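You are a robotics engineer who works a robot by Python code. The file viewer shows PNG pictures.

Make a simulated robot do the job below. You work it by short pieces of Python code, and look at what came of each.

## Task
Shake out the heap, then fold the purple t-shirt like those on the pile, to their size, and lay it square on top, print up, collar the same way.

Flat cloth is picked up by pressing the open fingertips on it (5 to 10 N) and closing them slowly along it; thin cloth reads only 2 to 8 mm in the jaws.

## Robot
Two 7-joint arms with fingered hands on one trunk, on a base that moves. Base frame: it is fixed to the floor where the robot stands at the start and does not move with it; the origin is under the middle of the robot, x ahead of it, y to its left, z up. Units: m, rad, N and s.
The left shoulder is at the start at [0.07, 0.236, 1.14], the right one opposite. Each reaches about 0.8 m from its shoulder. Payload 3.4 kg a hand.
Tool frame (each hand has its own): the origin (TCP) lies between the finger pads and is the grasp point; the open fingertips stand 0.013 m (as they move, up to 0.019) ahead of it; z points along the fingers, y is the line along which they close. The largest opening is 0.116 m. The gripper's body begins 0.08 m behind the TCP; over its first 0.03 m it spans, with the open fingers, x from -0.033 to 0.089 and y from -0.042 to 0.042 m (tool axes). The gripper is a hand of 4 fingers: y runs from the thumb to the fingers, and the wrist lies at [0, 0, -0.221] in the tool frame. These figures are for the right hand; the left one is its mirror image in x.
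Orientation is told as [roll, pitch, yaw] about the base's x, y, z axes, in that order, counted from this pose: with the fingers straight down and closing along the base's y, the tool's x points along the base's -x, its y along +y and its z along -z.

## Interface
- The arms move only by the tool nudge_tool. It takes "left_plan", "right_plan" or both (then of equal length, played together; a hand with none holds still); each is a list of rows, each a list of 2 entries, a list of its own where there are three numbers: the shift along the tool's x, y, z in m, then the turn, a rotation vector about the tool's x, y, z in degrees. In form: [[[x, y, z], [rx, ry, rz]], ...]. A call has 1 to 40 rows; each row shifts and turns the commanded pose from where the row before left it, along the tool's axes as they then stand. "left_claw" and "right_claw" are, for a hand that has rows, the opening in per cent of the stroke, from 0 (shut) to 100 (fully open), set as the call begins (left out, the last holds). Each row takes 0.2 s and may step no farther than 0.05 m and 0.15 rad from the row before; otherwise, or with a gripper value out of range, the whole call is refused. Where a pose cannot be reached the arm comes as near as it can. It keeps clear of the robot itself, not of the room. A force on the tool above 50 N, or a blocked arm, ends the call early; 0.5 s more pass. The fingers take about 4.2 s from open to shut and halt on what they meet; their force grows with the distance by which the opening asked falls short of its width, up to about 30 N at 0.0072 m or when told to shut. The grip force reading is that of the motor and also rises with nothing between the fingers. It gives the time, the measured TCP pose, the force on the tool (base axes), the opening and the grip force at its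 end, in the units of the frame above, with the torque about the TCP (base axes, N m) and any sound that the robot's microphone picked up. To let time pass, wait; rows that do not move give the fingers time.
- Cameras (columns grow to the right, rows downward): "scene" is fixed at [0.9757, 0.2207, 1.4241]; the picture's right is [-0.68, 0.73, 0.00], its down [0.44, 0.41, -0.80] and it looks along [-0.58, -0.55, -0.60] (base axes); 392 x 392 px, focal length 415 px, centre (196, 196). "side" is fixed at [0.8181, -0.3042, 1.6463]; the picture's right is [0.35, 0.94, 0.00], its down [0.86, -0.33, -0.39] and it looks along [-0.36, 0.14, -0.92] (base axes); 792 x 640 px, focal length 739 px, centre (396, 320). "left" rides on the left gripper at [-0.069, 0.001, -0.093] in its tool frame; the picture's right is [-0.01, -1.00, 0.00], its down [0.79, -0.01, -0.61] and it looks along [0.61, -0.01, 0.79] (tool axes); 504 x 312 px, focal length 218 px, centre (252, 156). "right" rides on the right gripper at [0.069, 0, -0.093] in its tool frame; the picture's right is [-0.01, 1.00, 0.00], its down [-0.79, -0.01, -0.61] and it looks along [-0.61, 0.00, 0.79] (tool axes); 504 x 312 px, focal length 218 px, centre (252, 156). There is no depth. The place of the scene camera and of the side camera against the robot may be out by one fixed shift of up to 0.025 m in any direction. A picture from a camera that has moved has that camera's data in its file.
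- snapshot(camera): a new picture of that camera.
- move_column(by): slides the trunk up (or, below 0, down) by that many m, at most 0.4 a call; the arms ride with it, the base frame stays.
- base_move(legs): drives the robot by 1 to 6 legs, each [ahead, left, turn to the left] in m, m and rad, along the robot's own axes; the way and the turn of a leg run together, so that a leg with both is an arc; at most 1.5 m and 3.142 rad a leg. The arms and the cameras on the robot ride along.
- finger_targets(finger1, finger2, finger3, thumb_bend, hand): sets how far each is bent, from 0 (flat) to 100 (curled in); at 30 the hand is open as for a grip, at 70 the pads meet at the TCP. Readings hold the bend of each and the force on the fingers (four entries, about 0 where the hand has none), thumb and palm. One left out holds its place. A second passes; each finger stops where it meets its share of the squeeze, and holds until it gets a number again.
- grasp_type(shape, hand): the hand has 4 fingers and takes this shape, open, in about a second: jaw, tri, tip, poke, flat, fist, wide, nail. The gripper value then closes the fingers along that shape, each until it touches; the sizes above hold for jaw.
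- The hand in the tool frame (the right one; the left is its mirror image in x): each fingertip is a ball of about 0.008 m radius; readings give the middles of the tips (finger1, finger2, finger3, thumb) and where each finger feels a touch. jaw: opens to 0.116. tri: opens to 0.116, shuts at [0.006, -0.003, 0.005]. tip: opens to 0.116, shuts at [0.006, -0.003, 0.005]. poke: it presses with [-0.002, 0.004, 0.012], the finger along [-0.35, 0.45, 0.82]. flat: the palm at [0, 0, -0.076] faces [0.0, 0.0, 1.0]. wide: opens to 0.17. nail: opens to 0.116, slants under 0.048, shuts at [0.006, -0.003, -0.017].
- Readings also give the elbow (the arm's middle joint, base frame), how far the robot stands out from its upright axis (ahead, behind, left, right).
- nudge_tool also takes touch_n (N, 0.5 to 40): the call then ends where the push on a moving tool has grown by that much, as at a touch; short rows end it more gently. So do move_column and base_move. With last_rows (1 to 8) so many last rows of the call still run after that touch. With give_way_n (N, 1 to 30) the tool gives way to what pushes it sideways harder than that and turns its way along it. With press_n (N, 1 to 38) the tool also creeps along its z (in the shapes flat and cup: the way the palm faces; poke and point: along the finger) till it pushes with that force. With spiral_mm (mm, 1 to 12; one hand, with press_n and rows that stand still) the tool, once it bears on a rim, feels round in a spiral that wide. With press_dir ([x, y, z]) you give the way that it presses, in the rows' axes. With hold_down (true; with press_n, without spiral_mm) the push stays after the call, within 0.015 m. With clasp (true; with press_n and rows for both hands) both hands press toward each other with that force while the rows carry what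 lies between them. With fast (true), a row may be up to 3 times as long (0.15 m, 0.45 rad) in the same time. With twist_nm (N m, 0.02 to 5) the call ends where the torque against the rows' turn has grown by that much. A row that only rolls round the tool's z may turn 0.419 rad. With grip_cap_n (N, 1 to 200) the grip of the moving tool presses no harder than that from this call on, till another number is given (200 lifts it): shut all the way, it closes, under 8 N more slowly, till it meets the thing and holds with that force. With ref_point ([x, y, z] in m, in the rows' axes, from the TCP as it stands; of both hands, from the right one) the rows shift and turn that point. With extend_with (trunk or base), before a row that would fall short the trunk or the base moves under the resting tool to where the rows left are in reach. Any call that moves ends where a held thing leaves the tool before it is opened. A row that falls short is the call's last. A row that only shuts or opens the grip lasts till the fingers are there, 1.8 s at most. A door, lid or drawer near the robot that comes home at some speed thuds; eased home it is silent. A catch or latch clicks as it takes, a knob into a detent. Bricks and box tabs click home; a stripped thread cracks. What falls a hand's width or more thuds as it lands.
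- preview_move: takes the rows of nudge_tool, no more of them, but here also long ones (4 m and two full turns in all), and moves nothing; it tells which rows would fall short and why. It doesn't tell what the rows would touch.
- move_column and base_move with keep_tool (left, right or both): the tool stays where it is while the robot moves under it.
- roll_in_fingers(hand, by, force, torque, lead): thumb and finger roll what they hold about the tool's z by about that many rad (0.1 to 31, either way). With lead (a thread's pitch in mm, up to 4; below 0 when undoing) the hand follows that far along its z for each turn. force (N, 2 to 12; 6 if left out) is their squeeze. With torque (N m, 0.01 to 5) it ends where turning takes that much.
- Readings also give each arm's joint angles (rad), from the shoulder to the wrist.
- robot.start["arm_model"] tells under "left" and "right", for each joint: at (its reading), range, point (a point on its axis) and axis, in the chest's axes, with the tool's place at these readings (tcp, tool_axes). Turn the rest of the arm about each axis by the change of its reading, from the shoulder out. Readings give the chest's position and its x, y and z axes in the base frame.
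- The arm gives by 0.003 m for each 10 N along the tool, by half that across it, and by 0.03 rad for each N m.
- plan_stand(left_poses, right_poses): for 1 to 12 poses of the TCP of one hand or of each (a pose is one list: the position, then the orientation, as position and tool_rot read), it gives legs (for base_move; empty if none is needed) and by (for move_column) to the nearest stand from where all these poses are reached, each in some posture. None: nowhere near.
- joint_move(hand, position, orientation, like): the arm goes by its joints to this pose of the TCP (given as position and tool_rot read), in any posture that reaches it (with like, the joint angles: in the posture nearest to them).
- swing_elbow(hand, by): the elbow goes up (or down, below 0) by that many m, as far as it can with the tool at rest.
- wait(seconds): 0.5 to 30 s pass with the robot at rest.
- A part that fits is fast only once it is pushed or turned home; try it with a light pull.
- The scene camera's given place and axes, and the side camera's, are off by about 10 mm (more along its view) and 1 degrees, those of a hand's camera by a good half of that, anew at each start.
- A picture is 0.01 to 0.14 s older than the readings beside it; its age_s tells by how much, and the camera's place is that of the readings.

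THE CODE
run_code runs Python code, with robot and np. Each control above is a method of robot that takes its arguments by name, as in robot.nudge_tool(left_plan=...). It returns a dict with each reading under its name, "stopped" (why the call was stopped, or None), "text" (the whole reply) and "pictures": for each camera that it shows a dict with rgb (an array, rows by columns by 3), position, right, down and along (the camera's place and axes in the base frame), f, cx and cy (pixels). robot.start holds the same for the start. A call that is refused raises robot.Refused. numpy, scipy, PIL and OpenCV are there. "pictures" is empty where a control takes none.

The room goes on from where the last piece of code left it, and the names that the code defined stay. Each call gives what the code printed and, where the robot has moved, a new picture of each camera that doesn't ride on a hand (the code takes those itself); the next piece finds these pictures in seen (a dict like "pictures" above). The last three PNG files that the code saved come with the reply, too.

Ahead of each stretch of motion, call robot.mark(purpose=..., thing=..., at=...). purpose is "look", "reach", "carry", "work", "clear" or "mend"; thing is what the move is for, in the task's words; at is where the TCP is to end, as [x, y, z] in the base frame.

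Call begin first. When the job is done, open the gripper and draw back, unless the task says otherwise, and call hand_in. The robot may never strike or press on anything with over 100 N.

Request:
begin()

```text
The code runs in /workdir/runs/start0.
clock: 0.0
left_position: [0.4094, 0.0385, 1.0715]
left_tool_rot: [0.002, 0.0, -0.002]
left_wrist_force: [0.0, 0.0, 0.0]
left_torque: [0.0, 0.0, 0.0]
left_grip_width: 0.1159
left_finger_force: 0.1
left_shape: jaw
left_bend: [30.0, 30.0, 30.0, 30.0]
left_finger forces: [0.0, 0.0, 0.0, 0.0, 0.1, 0.0]
left_fingertips: [[-0.0193, 0.0666, 0.0049], [0.0184, 0.0666, 0.0049], [0.0185, -0.0657, 0.005], [-0.0191, -0.0662, 0.0053]]
left_joint angles: [1.644, 0.363, -1.175, 1.728, -1.429, 1.976, -0.166]
left_elbow: [0.334, 0.308, 1.171]
right_position: [0.3525, -0.27, 1.1257]
right_tool_rot: [0.002, 0.002, 0.0]
right_wrist_force: [0.0, 0.0, 0.0]
right_torque: [0.0, 0.0, 0.0]
right_grip_width: 0.1159
right_finger_force: 0.1
right_shape: jaw
right_bend: [30.0, 30.0, 30.0, 30.0]
right_finger forces: [0.0, 0.1, 0.0, 0.1, 0.0, 0.0]
right_fingertips: [[0.0187, 0.066, 0.0049], [-0.0189, 0.0663, 0.0048], [-0.0199, -0.0652, 0.0046], [0.019, -0.0662, 0.0044]]
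right_joint angles: [0.04, 2.335, 0.391, 2.046, -0.709, 1.531, 2.171]
right_elbow: [0.088, -0.426, 1.338]
trunk travel left (down, up): [-0.647, 0.293]
robot x, y, heading: [0.0008, 0.002, -0.004]
stands out: [0.5, 0.26, 0.37, 0.5]
chest position: [0.0026, -0.0009, 1.14]
chest axes: [[1.0, 0.0, -0.0023], [0.0, 1.0, 0.0008], [0.0023, -0.0008, 1.0]]
at 0 s; pictures: scene, side
```

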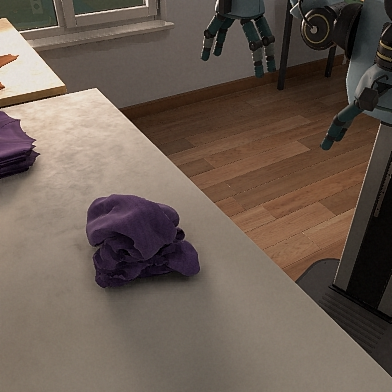

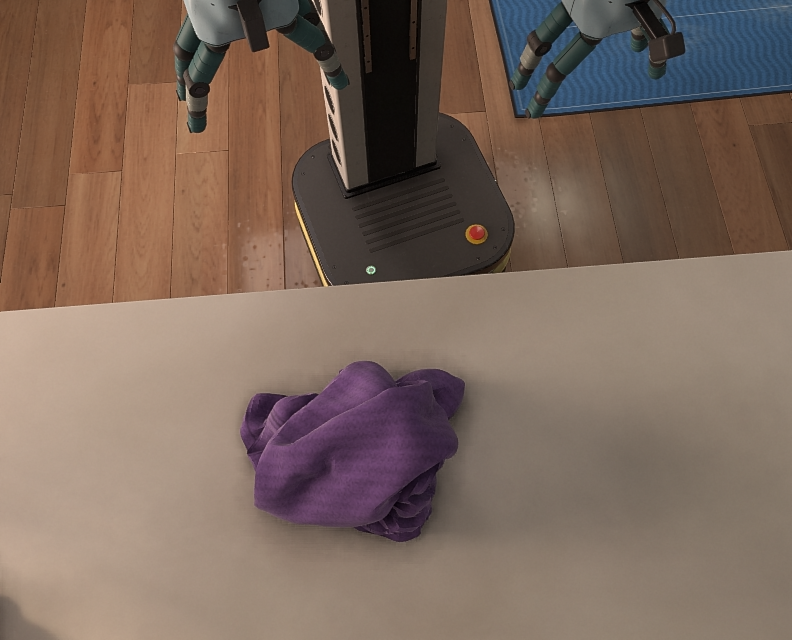

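```python
from PIL import Image
import json
print(robot.start.keys())
print(robot.start['arm_model'])
P={}
for c in ['scene','side','left','right']:
    r=robot.snapshot(camera=c)
    p=r['pictures'][c]
    P[c]=p
    print(c,{k:v for k,v in p.items() if k!='rgb'})
Image.fromarray(P['scene']['rgb']).resize((1176,1176),Image.LANCZOS).save('scene.png')
Image.fromarray(P['left']['rgb']).resize((1008,624),Image.LANCZOS).save('left.png')
Image.fromarray(P['right']['rgb']).resize((1008,624),Image.LANCZOS).save('right.png')
```

```text
dict_keys(['stopped', 'text', 'clock', 'left_position', 'left_tool_rot', 'left_wrist_force', 'left_torque', 'left_grip_width', 'left_finger_force', 'left_shape', 'left_bend', 'left_finger forces', 'left_fingertips', 'left_joint angles', 'left_elbow', 'right_position', 'right_tool_rot', 'right_wrist_force', 'right_torque', 'right_grip_width', 'right_finger_force', 'right_shape', 'right_bend', 'right_finger forces', 'right_fingertips', 'right_joint angles', 'right_elbow', 'trunk travel left (down, up)', 'robot x, y, heading', 'stands out', 'chest position', 'chest axes', 'pictures', 'arm_model'])
{'left': {'at': [1.64462, 0.3625, -1.17426, 1.72718, -1.42925, 1.97589, -0.16528], 'range': [[-1.15192, 2.96706], [-0.40143, 2.56563], [-2.56563, 2.56563], [0.03491, 2.51327], [-2.86234, 2.86234], [-2.00713, 2.00713], [-3.00197, 3.00197]], 'point': [[0.0674, 0.1701, 0.0001], [0.0674, 0.237, 0.0], [0.1439, 0.2661, 0.0059], [0.3309, 0.3093, 0.0312], [0.373, 0.2274, 0.0733], [0.4036, 0.0403, 0.1547], [0.4038, 0.0403, 0.0997]], 'axis': [[0.0, -1.0, 0.0008], [-0.0759, 0.0008, 0.9971], [-0.9323, -0.3546, -0.0707], [0.2066, -0.3618, -0.9091], [-0.148, 0.9069, -0.3946], [0.9866, 0.1628, 0.0043], [-0.0043, -0.0002, 1.0]], 'slides': [False, False, False, False, False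, False, False], 'tcp': [0.4045, 0.0403, -0.0667], 'tool_axes': [[-1.0, 0.0017, -0.0043], [0.0017, 1.0, 0.0002], [0.0043, 0.0002, -1.0]]}, 'right': {'at': [0.04067, 2.33455, 0.39148, 2.04622, -0.7093, 1.53135, 2.17189], 'range': [[-1.15192, 2.96706], [-0.40143, 2.56563], [-2.56563, 2.56563], [0.03491, 2.51327], [-2.86234, 2.86234], [-2.00713, 2.00713], [-3.00197, 3.00197]], 'point': [[0.0674, -0.1683, 0.0004], [0.0674, -0.2352, 0.0004], [0.065, -0.2944, 0.0572], [0.0854, -0.425, 0.1986], [0.1767, -0.385, 0.2168], [0.3468, -0.2684, 0.2092], [0.3469, -0.2683, 0.1542]], 'axis': [[0.0, -1.0, 0.0008], [-0.9991, 0.0, -0.0429], [-0.0297, -0.7217, 0.6916], [-0.4099, 0.6398, 0.6501], [0.8241, 0.5652, -0.0366], [-0.5656, 0.8247, -0.001], [0.0029, 0.0008, -1.0]], 'slides': [False, False, False, False, False, False, False], 'tcp': [0.3474, -0.2682, -0.0122], 'tool_axes': [[-1.0, 0.0, -0.0029], [0.0, 1.0, 0.0008], [0.0029, 0.0008, -1.0]]}}
scene {'position': array([0.9757, 0.2207, 1.4241]), 'right': array([-0.6846,  0.7289,  0.    ]), 'down': array([ 0.439 ,  0.4123, -0.7983]), 'along': array([-0.5819, -0.5466, -0.6023]), 'f': 415.4, 'cx': 196.0, 'cy': 196.0, 'age_s': 0.032}
side {'position': array([ 0.8181, -0.3042,  1.6463]), 'right': array([0.3539, 0.9353, 0.    ]), 'down': array([ 0.8621, -0.3262, -0.3877]), 'along': array([-0.3626,  0.1372, -0.9218]), 'f': 738.6, 'cx': 396.0, 'cy': 320.0, 'age_s': 0.043}
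left {'position': array([0.4788, 0.0386, 1.1643]), 'right': array([ 8.3e-03, -1.0e+00, -8.0e-04]), 'down': array([-0.7938, -0.0071,  0.6081]), 'along': array([-0.608 , -0.0044, -0.7938]), 'f': 217.9, 'cx': 252.0, 'cy': 156.0, 'age_s': 0.022}
right {'position': array([ 0.2839, -0.2695,  1.2188]), 'right': array([0.008 , 1.    , 0.0013]), 'down': array([ 0.7966, -0.0072,  0.6045]), 'along': array([ 0.6044, -0.0038, -0.7967]), 'f': 217.9, 'cx': 252.0, 'cy': 156.0, 'age_s': 0.044}
at 0 s; pictures: scene.png, left.png, right.png
```

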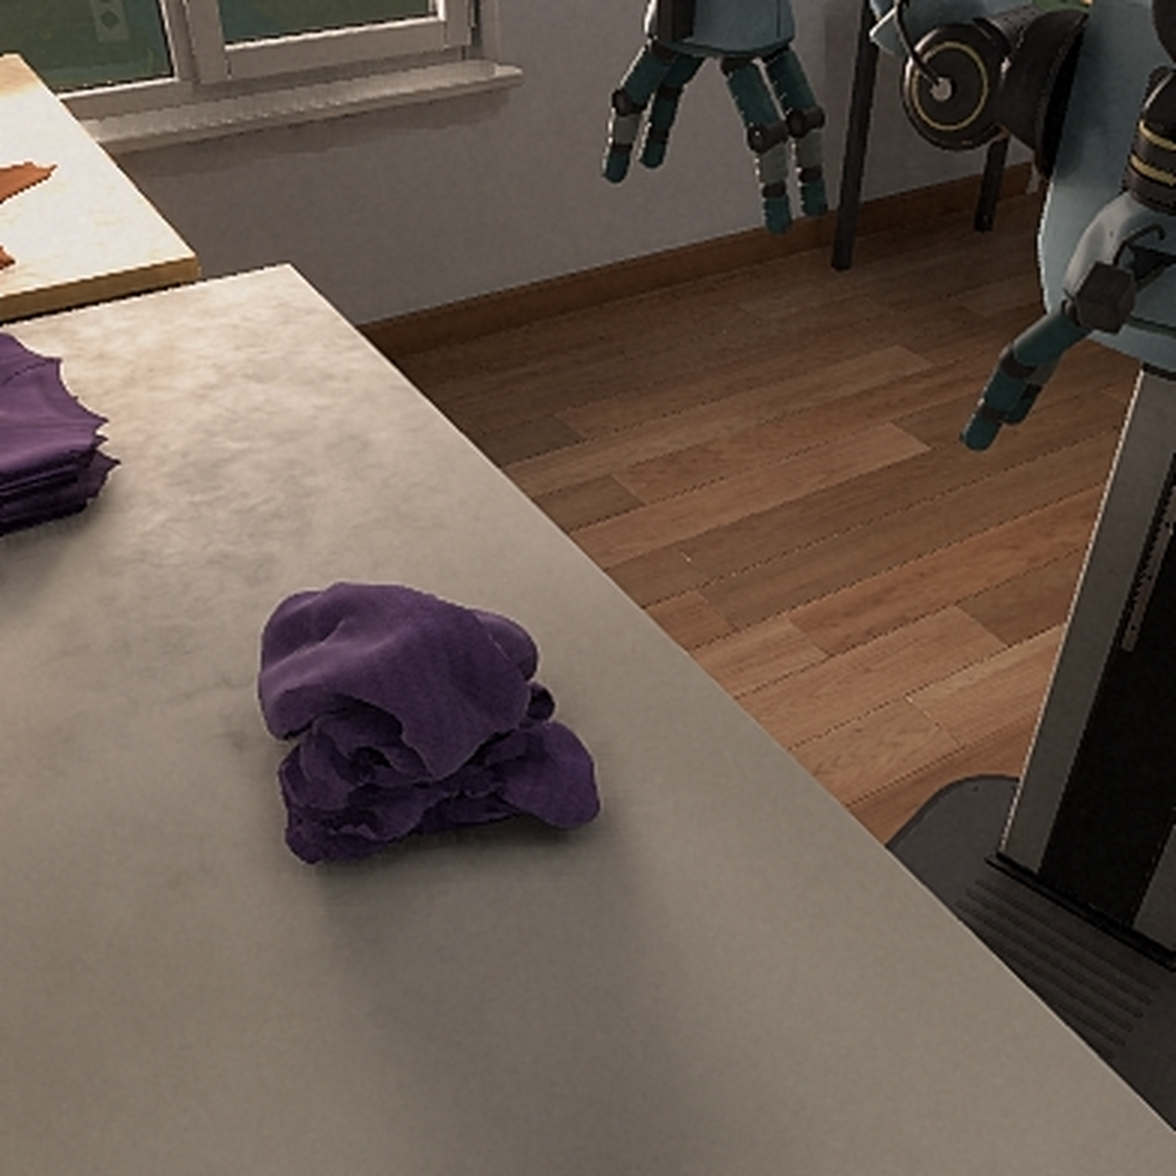

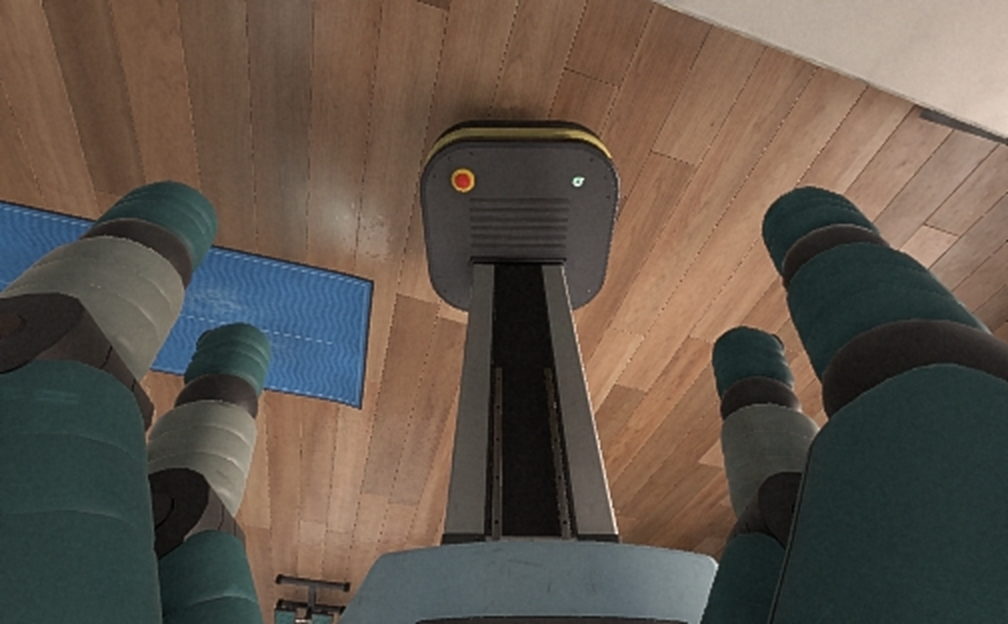

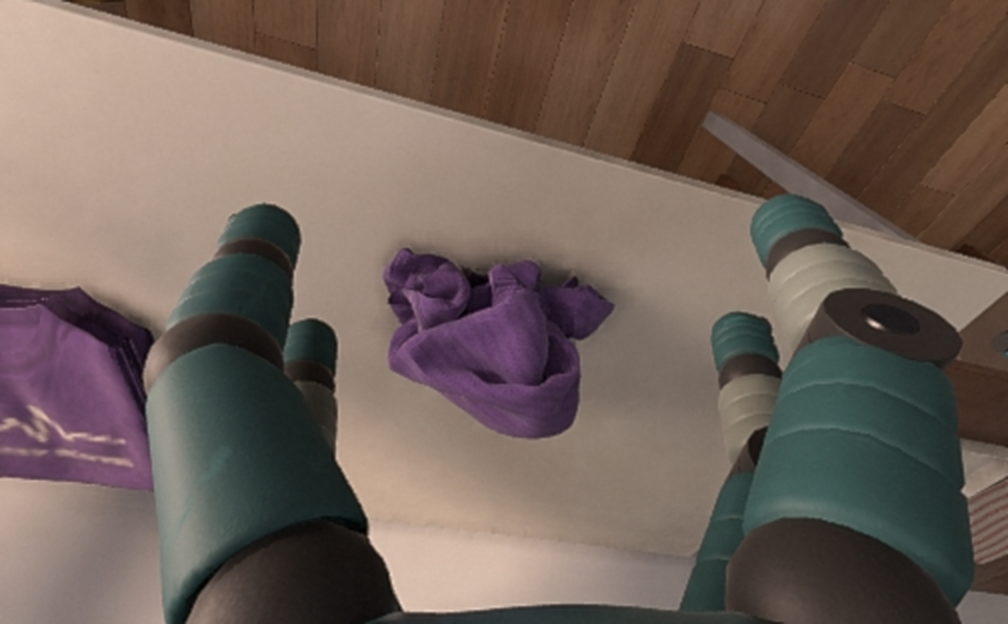

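```python
import cv2
from scipy.spatial.transform import Rotation as Rot
def ray(p,u,v):
    d=np.array(p['along'])+np.array(p['right'])*(u-p['cx'])/p['f']+np.array(p['down'])*(v-p['cy'])/p['f']
    return np.array(p['position']),d/np.linalg.norm(d)
def bp(p,u,v,z):
    o,d=ray(p,u,v); return o+d*(z-o[2])/d[2]
def proj(p,X):
    X=np.asarray(X,float)-np.array(p['position'])
    zc=X@np.array(p['along'])
    return np.stack([p['cx']+p['f']*(X@np.array(p['right']))/zc,p['cy']+p['f']*(X@np.array(p['down']))/zc],-1)
def tri(obs):
    A=np.zeros((3,3));b=np.zeros(3)
    for p,u,v in obs:
        o,d=ray(p,u,v);M=np.eye(3)-np.outer(d,d);A+=M;b+=M@o
    X=np.linalg.solve(A,b)
    return X,[np.round(proj(p,X)-[u,v],1) for p,u,v in obs]
for z in [0.65,0.7,0.72,0.75,0.78,0.8,0.85]:
    a=bp(P['side'],0,311,z);b=bp(P['side'],792,251,z)
    n=np.array([-(b-a)[1],(b-a)[0]]);n/=np.linalg.norm(n)
    if n[0]<0:n=-n
    pts=[bp(P['scene'],290/3,264/3,z),bp(P['scene'],392,1130/3,z),bp(P['left'],652/2,0,z),bp(P['left'],504,146/2,z),bp(P['right'],30/2,0,z),bp(P['right'],504,268/2,z)]
    print(z,np.round(n,3),round(a[:2]@n,3),[round(q[:2]@n,3) for q in pts], np.round(pts[0],3))
```

```text
0.65 [ 0.962 -0.274] 0.39 [np.float64(0.319), np.float64(0.323), np.float64(0.474), np.float64(0.466), np.float64(0.496), np.float64(0.477)] [-0.068 -1.403  0.65 ]
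0.7 [ 0.962 -0.274] 0.414 [np.float64(0.355), np.float64(0.359), np.float64(0.472), np.float64(0.465), np.float64(0.483), np.float64(0.466)] [-1.000e-03 -1.298e+00  7.000e-01]
0.72 [ 0.962 -0.274] 0.423 [np.float64(0.37), np.float64(0.373), np.float64(0.471), np.float64(0.464), np.float64(0.478), np.float64(0.461)] [ 0.026 -1.256  0.72 ]
0.75 [ 0.962 -0.274] 0.438 [np.float64(0.391), np.float64(0.395), np.float64(0.469), np.float64(0.463), np.float64(0.47), np.float64(0.454)] [ 0.067 -1.193  0.75 ]
0.78 [ 0.962 -0.274] 0.452 [np.float64(0.413), np.float64(0.416), np.float64(0.468), np.float64(0.462), np.float64(0.462), np.float64(0.448)] [ 0.107 -1.13   0.78 ]
0.8 [ 0.962 -0.274] 0.462 [np.float64(0.428), np.float64(0.431), np.float64(0.467), np.float64(0.462), np.float64(0.457), np.float64(0.443)] [ 0.134 -1.089  0.8  ]
0.85 [ 0.962 -0.274] 0.486 [np.float64(0.464), np.float64(0.466), np.float64(0.465), np.float64(0.46), np.float64(0.444), np.float64(0.432)] [ 0.202 -0.984  0.85 ]
at 0 s; pictures: none, as the robot has not moved
```

```python
TH=np.arctan2(-0.274,0.962)
EU=np.array([np.cos(TH),np.sin(TH),0]);EV=np.array([-np.sin(TH),np.cos(TH),0])
def W(u,v,z): return EU*u+EV*v+np.array([0,0,z])
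def UV(X): X=np.asarray(X); return np.array([X@EU,X@EV,X[2]])
ZT=0.81
def ortho(p,z=None,ur=(0.3,1.4),vr=(-1.3,0.7),s=500,grid=0.1,lab=True):
    z=ZT if z is None else z
    us=np.arange(ur[1],ur[0],-1/s);vs=np.arange(vr[1],vr[0],-1/s)
    V,U=np.meshgrid(vs,us)
    X=U[...,None]*EU+V[...,None]*EV+np.array([0,0,z])
    q=proj(p,X).astype(np.float32)
    zc=(X-np.array(p['position']))@np.array(p['along'])
    q[zc<0.01]=-10
    im=cv2.remap(np.ascontiguousarray(p['rgb']),q[...,0]-0.5,q[...,1]-0.5,cv2.INTER_CUBIC)
    if grid:
        ov=im.copy()
        for u in np.arange(np.ceil(ur[0]/grid)*grid,ur[1],grid):
            y=int(round((ur[1]-u)*s));cv2.line(ov,(0,y),(im.shape[1],y),(255,255,0),1)
        for v in np.arange(np.ceil(vr[0]/grid)*grid,vr[1],grid):
            x=int(round((vr[1]-v)*s));cv2.line(ov,(x,0),(x,im.shape[0]),(255,255,0),1)
        im=cv2.addWeighted(im,0.75,ov,0.25,0)
        for u in np.arange(np.ceil(ur[0]/grid)*grid,ur[1],grid):
            y=int(round((ur[1]-u)*s));cv2.putText(im,'%.2f'%u,(2,y-2),0,0.4,(255,255,0),1)
        for v in np.arange(np.ceil(vr[0]/grid)*grid,vr[1],grid):
            x=int(round((vr[1]-v)*s));cv2.putText(im,'%.2f'%v,(x+2,12),0,0.4,(255,255,0),1)
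    return im
def save(n,im,k=1):
    if k!=1: im=cv2.resize(im,None,fx=k,fy=k,interpolation=cv2.INTER_CUBIC)
    Image.fromarray(im).save(n)
save('o1.png',ortho(P['scene']));save('o2.png',ortho(P['side']));save('o3.png',ortho(P['right']))
```

```text
at 0 s; pictures: o1.png, o2.png, o3.png
```

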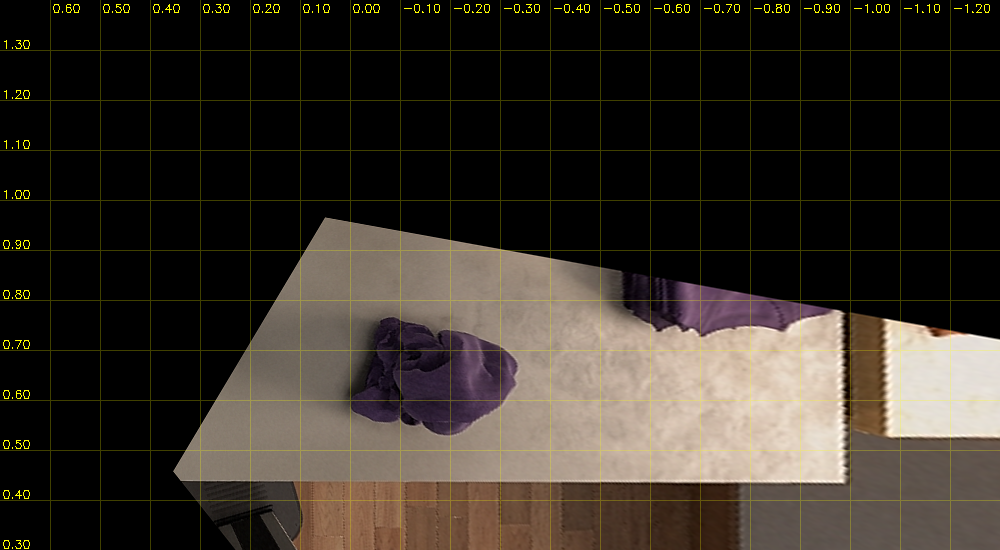

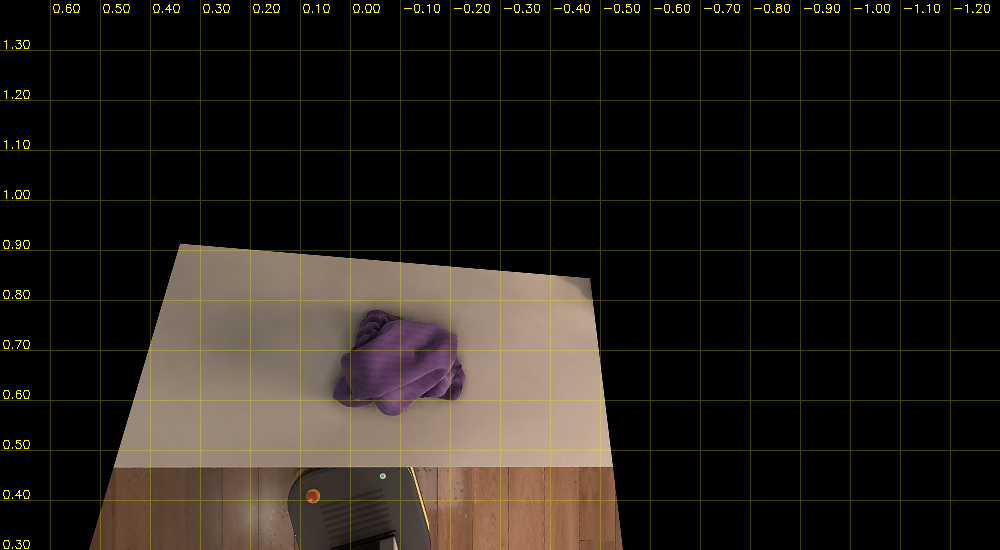

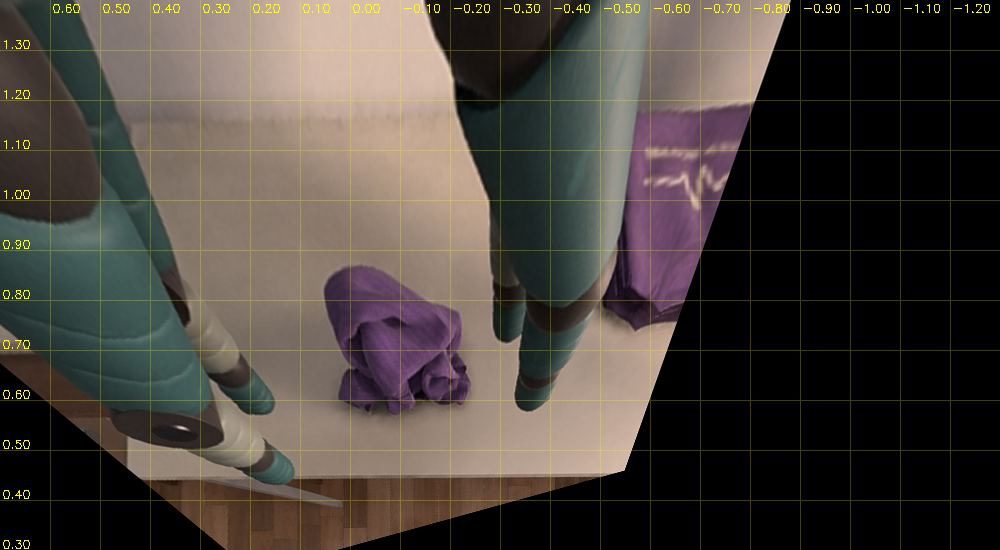

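```python
from scipy.optimize import least_squares
AM=robot.start['arm_model']
R0=np.diag([-1.,1,-1])
def Rrpy(r): return Rot.from_euler('xyz',r).as_matrix()@R0
def rpyR(R): return Rot.from_matrix(R@R0.T).as_euler('xyz')
def fk(h,q,full=False):
    m=AM[h];R=np.eye(3);t=np.zeros(3);pts=[]
    for i in range(7):
        a=np.array(m['axis'][i]);a=a/np.linalg.norm(a);p=np.array(m['point'][i])
        pts.append(R@p+t)
        Ri=cv2.Rodrigues(a*(q[i]-m['at'][i]))[0]
        t=t+R@(p-Ri@p);R=R@Ri
    T=np.array(m['tool_axes']).T
    out=(R@np.array(m['tcp'])+t,R@T)
    return out+(pts,) if full else out
def ik(h,p,R,q0,w=0.01):
    rg=np.array(AM[h]['range'])
    def f(q):
        a,B=fk(h,q)
        return np.r_[(a-p)*10,cv2.Rodrigues(B@R.T)[0].ravel()*2,w*(q-q0)]
    s=least_squares(f,np.clip(q0,rg[:,0]+.06,rg[:,1]-.06),bounds=(rg[:,0]+.05,rg[:,1]-.05))
    return s.x,np.linalg.norm(s.fun[:3])/10,np.linalg.norm(s.fun[3:6])/2
for h in ['left','right']:
    a,B,pts=fk(h,np.array(AM[h]['at']),True)
    print(h,np.linalg.norm(pts[3]-pts[1]),np.linalg.norm(pts[5]-pts[3]),np.linalg.norm(a-pts[5]))
    a,B,pts=fk(h,np.zeros(7),True);print(np.round(a,3),np.round(B,2),np.round(pts,3))
print(robot.start['text'][:200])
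print([m for m in dir(robot) if not m.startswith('_')])
save('a.png',P['side']['rgb'][330:570,210:500],4)
save('b.png',P['scene']['rgb'][180:300,70:215],7)
save('c.png',P['right']['rgb'][110:230,180:320],7)
```

```text
left 0.2750145087081771 0.3047926180208438 0.2214018292607358
[ 0.069  0.236 -0.798] [[ 0.  1.  0.]
 [ 1. -0. -0.]
 [-0.  0. -1.]] [[ 0.067  0.17   0.   ]
 [ 0.067  0.237  0.   ]
 [ 0.068  0.237 -0.082]
 [ 0.097  0.237 -0.273]
 [ 0.068  0.237 -0.371]
 [ 0.069  0.236 -0.577]
 [ 0.069  0.236 -0.632]]
right 0.2750114179447828 0.30490306656378513 0.22140090334052387
[ 0.069 -0.236 -0.798] [[ 0.  1.  0.]
 [ 1. -0. -0.]
 [-0.  0. -1.]] [[ 0.067 -0.168  0.   ]
 [ 0.067 -0.235  0.   ]
 [ 0.068 -0.235 -0.082]
 [ 0.097 -0.235 -0.273]
 [ 0.068 -0.236 -0.37 ]
 [ 0.069 -0.236 -0.577]
 [ 0.069 -0.236 -0.632]]
clock: 0.0
left_position: [0.4094, 0.0385, 1.0715]
left_tool_rot: [0.002, 0.0, -0.002]
left_wrist_force: [0.0, 0.0, 0.0]
left_torque: [0.0, 0.0, 0.0]
left_grip_width: 0.1159
left_finger_force: 0.1
lef
['Refused', 'start']
at 0 s; pictures: a.png, b.png, c.png
```

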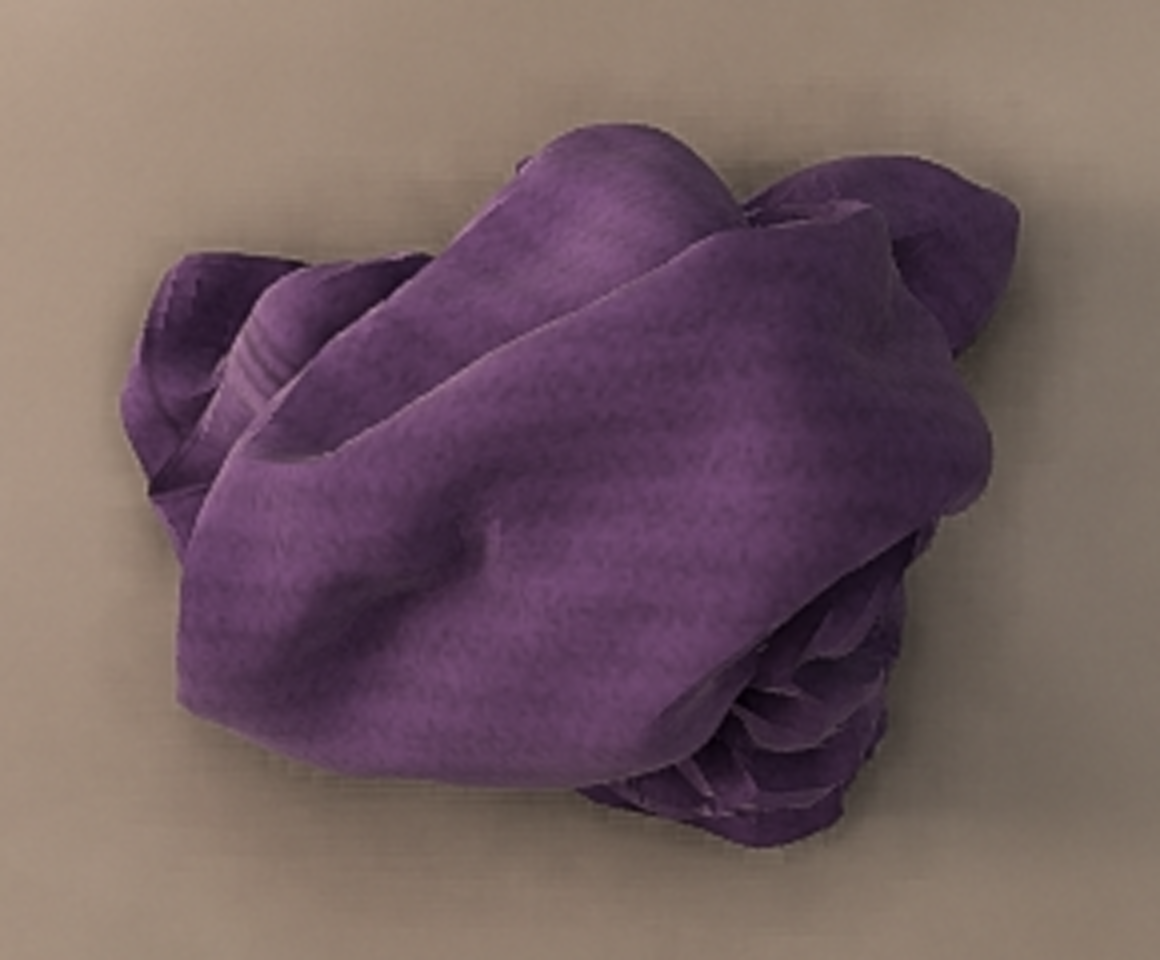

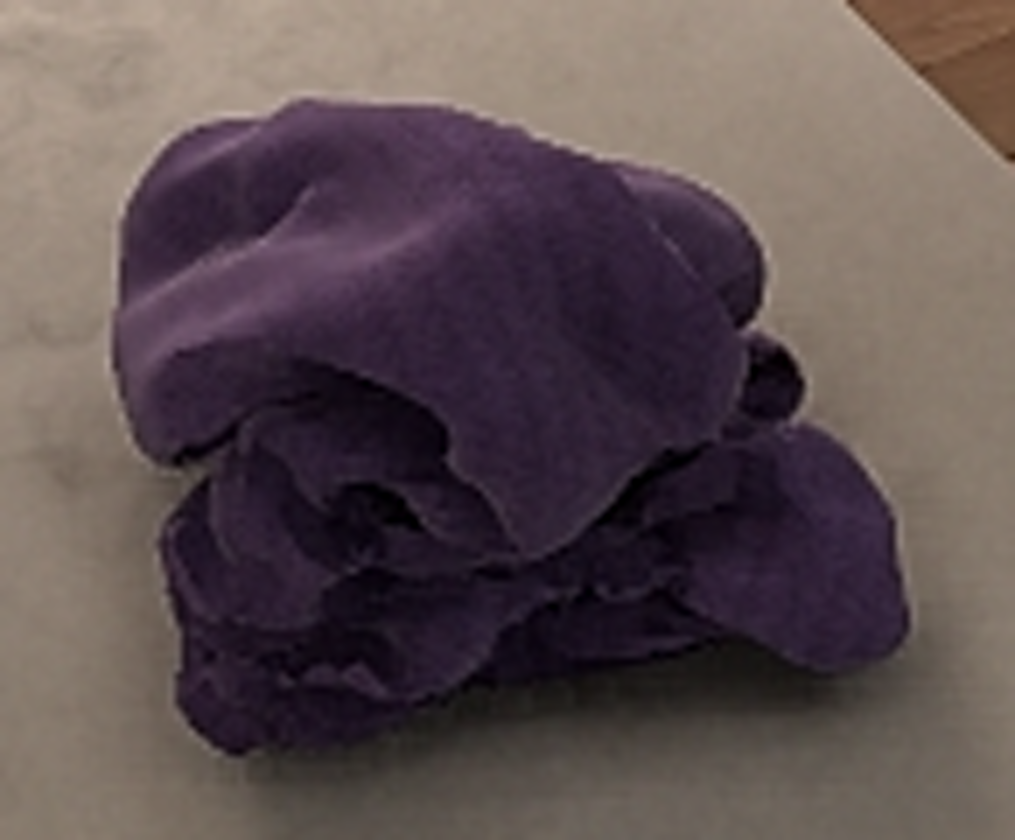

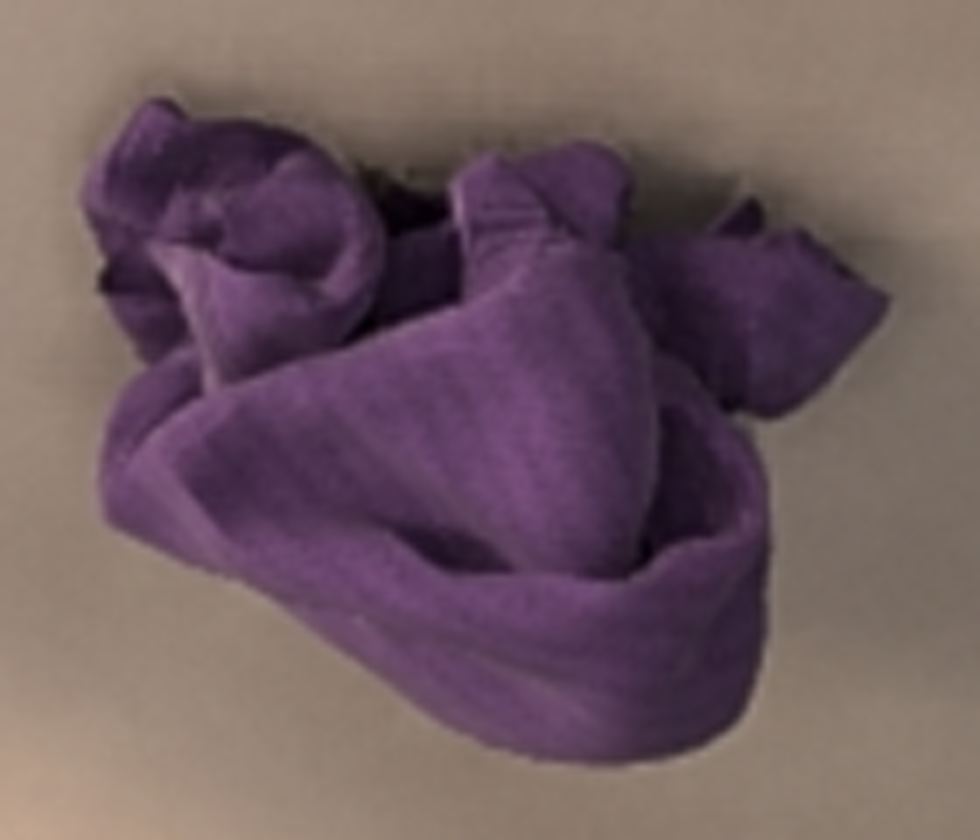

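```python
LOG=[]
S=dict(robot.start)
def upd(r,show=True):
    global S
    S=r;LOG.append({k:v for k,v in r.items() if k!='pictures'})
    if show: st()
    return r
def st():
    print('t',S['clock'],'stopped',S['stopped'],'base',S['robot x, y, heading'],'chest',np.round(UV(S['chest position']),3))
    for h in ['left','right']:
        R=Rrpy(S[h+'_tool_rot']);Rt=RT.T@R
        print(' ',h,'uvz',np.round(UV(S[h+'_position']),4),'z',np.round(Rt[:,2],2),'x',np.round(Rt[:,0],2),'F',S[h+'_wrist_force'],'w',S[h+'_grip_width'],'gf',S[h+'_finger_force'],'q',np.round(S[h+'_joint angles'],2),'elb',np.round(UV(S[h+'_elbow']),2))
RT=Rot.from_euler('z',TH).as_matrix()
HIST=[]
def snap(cs=('scene','side','left','right')):
    out={}
    for c in cs:
        r=robot.snapshot(camera=c);out[c]=r['pictures'][c]
    HIST.append((dict(S),out))
    return out
HIST.append((dict(S),P))
tgt=W(0.17,-0.10,0)
x0,y0,h0=S['robot x, y, heading']
d=Rot.from_euler('z',-h0).apply(tgt-[x0,y0,0])[:2];th=TH-h0
M=np.array([[np.sin(th),-(1-np.cos(th))],[1-np.cos(th),np.sin(th)]])/th
al=np.linalg.solve(M,d);print(d,al,th)
robot.mark(purpose='reach',thing='the heap',at=W(0.52,-0.37,1.125).tolist())
r=upd(robot.base_move(legs=[[float(al[0]),float(al[1]),float(th)]]))
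print(UV([*S['robot x, y, heading'][:2],0]))
P=snap()
save('r.png',P['right']['rgb'],2);save('l.png',P['left']['rgb'],2);save('o.png',ortho(P['right']))
```

```text
[ 0.1358825  -0.14420052] [ 0.15475224 -0.12472039] -0.2734757097271362
t 2.5 stopped None base [0.1322, -0.1447, -0.27] chest [ 0.17  -0.103  1.14 ]
  left uvz [ 0.577  -0.0619  1.0713] z [-0.  0. -1.] x [-1. -0.  0.] F [0.1, -0.1, 0.1] w 0.1159 gf 0.0 q [ 1.64  0.36 -1.18  1.72 -1.43  1.98 -0.17] elb [0.5  0.21 1.17]
  right uvz [ 0.5214 -0.3703  1.1258] z [-0.  0. -1.] x [-1.   -0.01  0.  ] F [-0.1, 0.0, -0.1] w 0.1159 gf 0.0 q [ 0.04  2.34  0.39  2.04 -0.71  1.53  2.17] elb [ 0.26 -0.53  1.34]
[ 0.16678084 -0.10295184  0.        ]
at 2 s; pictures: scene, side, r.png, l.png, o.png
```

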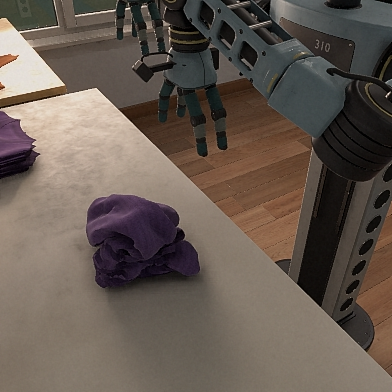

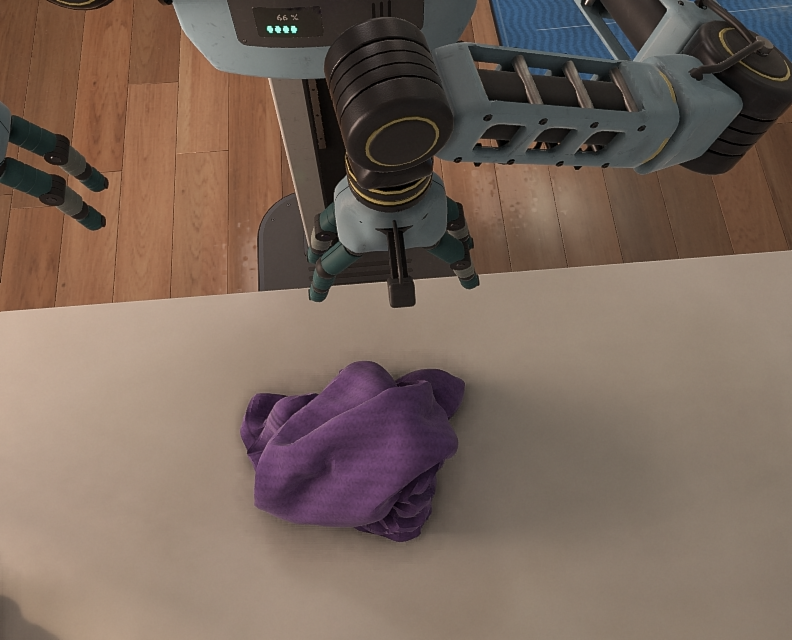

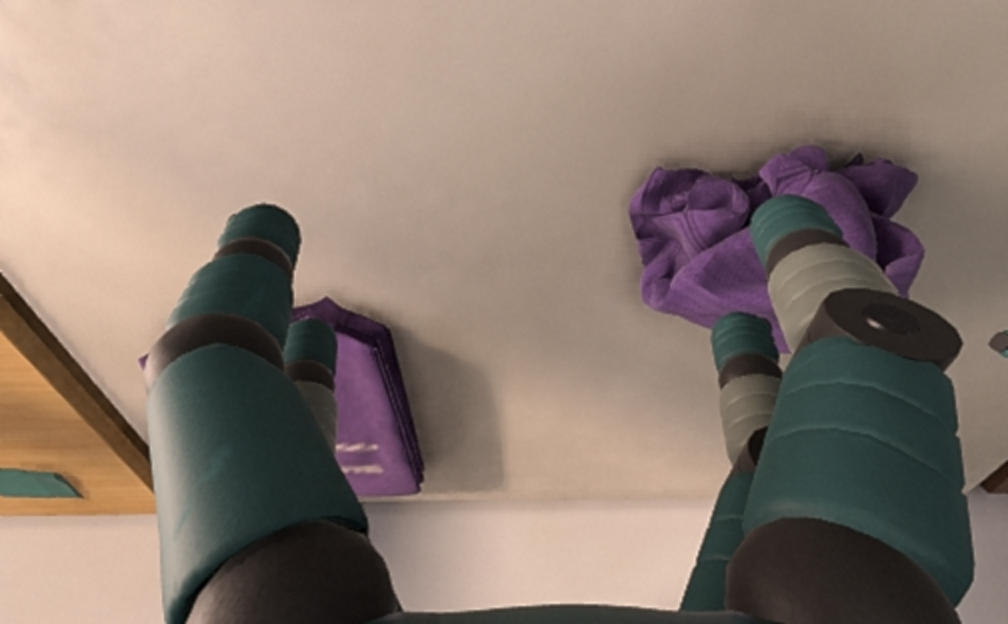

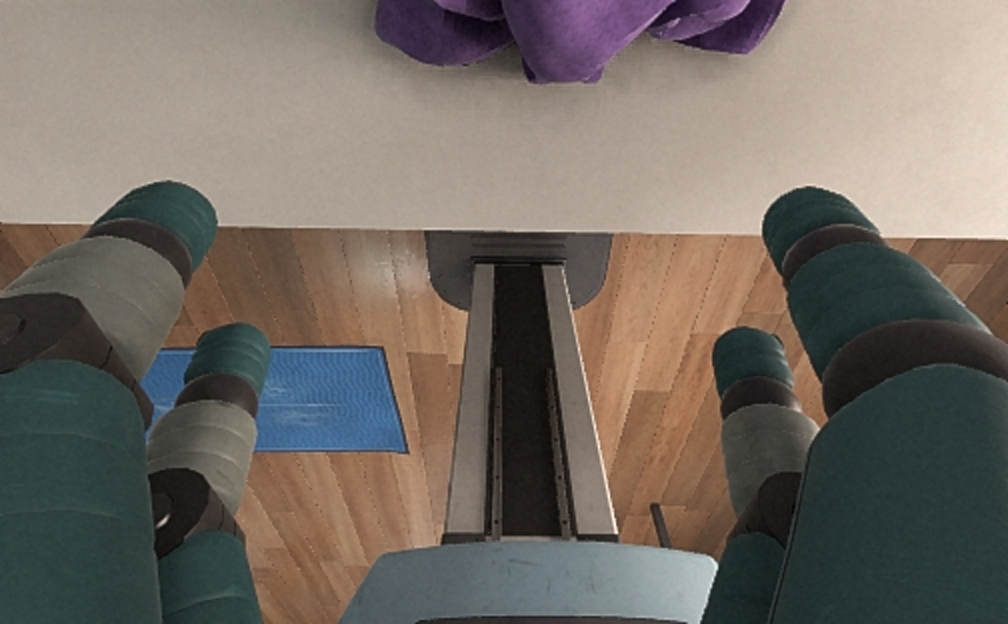

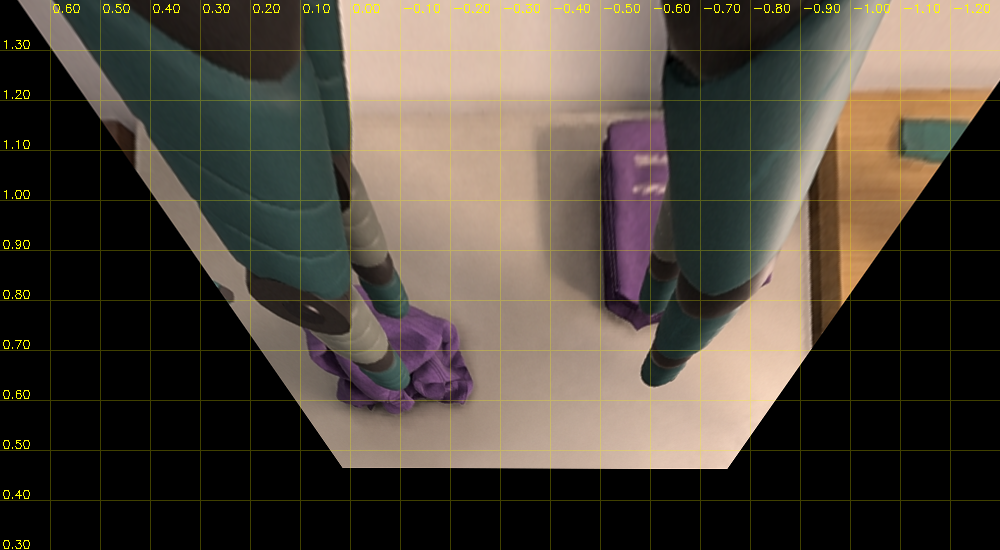

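```python
from scipy.spatial.transform import Slerp
from scipy.interpolate import PchipInterpolator
def Rz(a): return Rot.from_euler('z',a,degrees=True).as_matrix()
def Ry(a): return Rot.from_euler('y',a,degrees=True).as_matrix()
def Rx(a): return Rot.from_euler('x',a,degrees=True).as_matrix()
def ori(h,cam=0,tilt=0,tdir=0):
    # cam: azimuth (table frame, deg) the hand camera looks toward when hand points down; tilt: fingers lean toward azimuth tdir
    B=Rz(cam)@(R0 if h=='right' else Rz(180)@R0)
    return RT@Rz(tdir)@Ry(-tilt)@Rz(-tdir)@B
def cur(h): return np.array(S[h+'_position']),Rrpy(S[h+'_tool_rot'])
def ang(A,B): return np.linalg.norm(Rot.from_matrix(A.T@B).as_rotvec())
def dense(h,wps,smooth=True,start=None):
    p0,Rr=cur(h) if start is None else start
    ps=[p0];Rs=[Rr]
    for w in wps:
        ps.append(W(*w[0]) if w[0] is not None else ps[-1]);Rs.append(w[1] if len(w)>1 and w[1] is not None else Rs[-1])
    return np.array(ps),Rs
def plan(L=None,R=None,step=0.04,astep=0.13,smooth=True,ease=True,nmin=1):
    H={h:dense(h,w) for h,w in (('left',L),('right',R)) if w}
    n=len(next(iter(H.values()))[0]);assert all(len(v[0])==n for v in H.values())
    seg=[max(max(np.linalg.norm(ps[i+1]-ps[i])/step,ang(Rs[i],Rs[i+1])/astep) for ps,Rs in H.values())+1e-3 for i in range(n-1)]
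    T=np.r_[0,np.cumsum(seg)];N=max(nmin,int(np.ceil(T[-1])))
    while True:
        s=np.linspace(0,1,N+1)
        if ease and N>=4: s=0.7*s+0.3*(1-np.cos(np.pi*s))/2
        t=np.clip(s*T[-1],0,T[-1]);out={};ok=True
        for h,(ps,Rs) in H.items():
            pp=PchipInterpolator(T,ps)(t) if smooth and n>2 else np.stack([np.interp(t,T,ps[:,k]) for k in range(3)],1)
            RR=Slerp(T,Rot.from_matrix(np.array(Rs)))(t).as_matrix()
            out[h]=(pp,RR)
            if np.linalg.norm(np.diff(pp,axis=0),axis=1).max()>max(0.049,step*1.15) or max(ang(RR[i],RR[i+1]) for i in range(N))>max(0.147,astep*1.1): ok=False
        if ok: return out
        N+=1
def rows(pp,RR):
    return [[[float(x) for x in RR[i].T@(pp[i+1]-pp[i])],[float(x) for x in Rot.from_matrix(RR[i].T@RR[i+1]).as_rotvec(degrees=True)]] for i in range(len(pp)-1)]
def args(pl): return {h+'_plan':rows(*v) for h,v in pl.items()}
def prev(pl):
    a=args(pl);print('rows',len(next(iter(a.values()))))
    r=robot.preview_move(**a);print(r['text'][:900]);return r
def go(pl,show=True,**kw):
    a=args(pl);n=len(next(iter(a.values())))
    for i in range(0,n,40):
        r=upd(robot.nudge_tool(**{k:v[i:i+40] for k,v in a.items()},**kw),show)
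        if r['stopped']: break
    return r
def mark(pu,th,uvz): robot.mark(purpose=pu,thing=th,at=[float(x) for x in W(*uvz)])
def chestT(S_=None):
    S_=S_ or S
    return np.array(S_['chest position']),np.array(S_['chest axes']).T
def simq(pl,every=100):
    c,A=chestT()
    for h,(pp,RR) in pl.items():
        q=np.array(S[h+'_joint angles']);me=0
        for i in range(1,len(pp)):
            q,e,ea=ik(h,A.T@(pp[i]-c),A.T@RR[i],q);me=max(me,e+ea*.1)
            if i%every==0: print(h,i,np.round(q,2),round(e,4))
        print(h,'end',np.round(q,2),'maxerr',round(me,4))
print(S['chest axes'])
save('c.png',P['right']['rgb'][60:190,305:470],7)
pl=plan(R=[((0.64,-0.63,1.10),ori('right',0))],L=[((0.62,0.13,1.06),ori('left',-70))])
prev(pl);simq(pl)
```

```text
[[0.963, -0.2695, -0.0024], [0.2695, 0.963, 0.0009], [0.0021, -0.0015, 1.0]]
rows 16
every row is in reach
left fingertips at the last pose, as now bent (base frame): [[0.564, -0.03, 1.055], [0.566, -0.067, 1.055], [0.698, -0.058, 1.056], [0.695, -0.02, 1.055]]
right fingertips at the last pose, as now bent (base frame): [[0.442, -0.711, 1.096], [0.478, -0.722, 1.096], [0.442, -0.849, 1.097], [0.405, -0.838, 1.097]]
left end [ 1.67  0.91 -1.25  1.78 -1.42  1.94  1.25] maxerr 0.0
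right end [-0.48  2.31  0.2   1.05 -0.82  1.59  1.32] maxerr 0.0
at 2 s; pictures: scene, side, c.png
```

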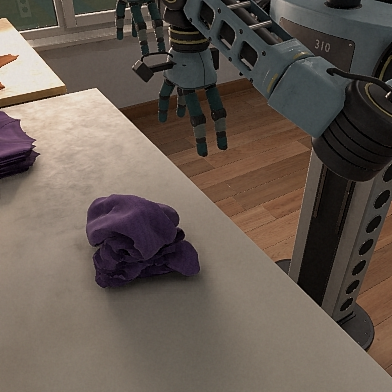

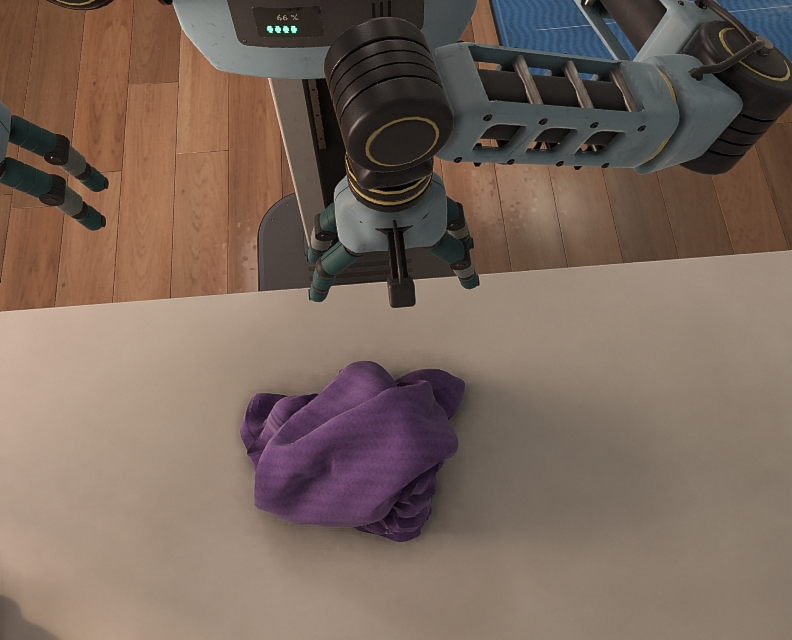

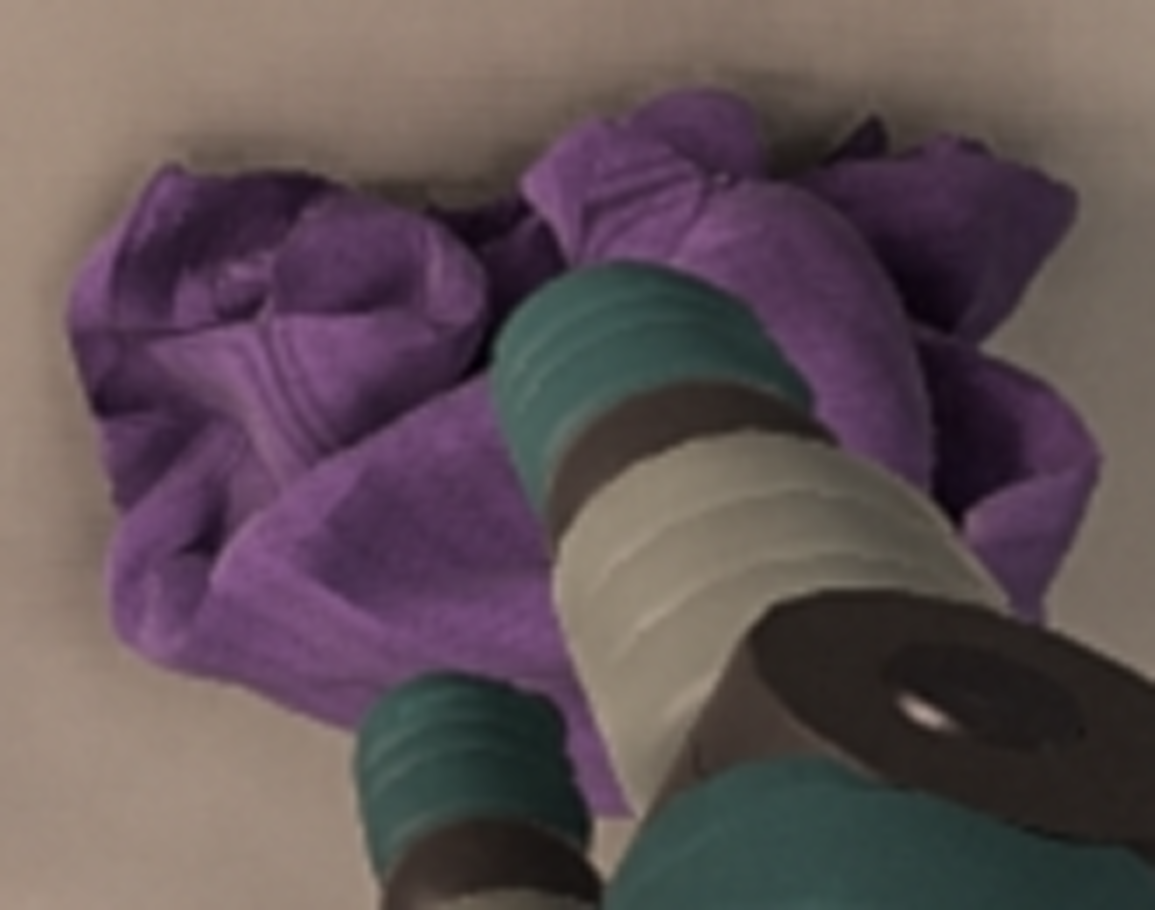

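```python
pl=plan(R=[((0.64,-0.63,1.10),ori('right',0))],L=[((0.66,0.09,1.04),ori('left',-90))])
mark('look','the pile',(0.64,-0.63,1.10))
go(pl)
P=snap();PILE1=P['right']
save('r.png',P['right']['rgb'][::-1,::-1].copy(),3);save('l.png',P['left']['rgb'][::-1,::-1].copy(),3);save('o.png',ortho(P['right'],z=0.86,ur=(0.6,1.25),vr=(-1.0,-0.3),s=1400,grid=0.05))
```

```text
t 6.5 stopped None base [0.1322, -0.1447, -0.27] chest [ 0.17  -0.103  1.14 ]
  left uvz [0.6584 0.0901 1.0412] z [-0.  0. -1.] x [-0. -1.  0.] F [-0.2, -0.4, -0.4] w 0.1159 gf 0.0 q [ 1.84  0.76 -1.55  1.62 -1.36  1.77  0.88] elb [0.45 0.3  1.2 ]
  right uvz [ 0.6378 -0.6295  1.101 ] z [-0. -0. -1.] x [-1.  0. -0.] F [0.0, 0.2, 0.1] w 0.1159 gf 0.0 q [-0.46  2.26  0.28  1.08 -0.91  1.63  1.36] elb [ 0.34 -0.54  1.29]
at 7 s; pictures: scene, side, r.png, l.png, o.png
```

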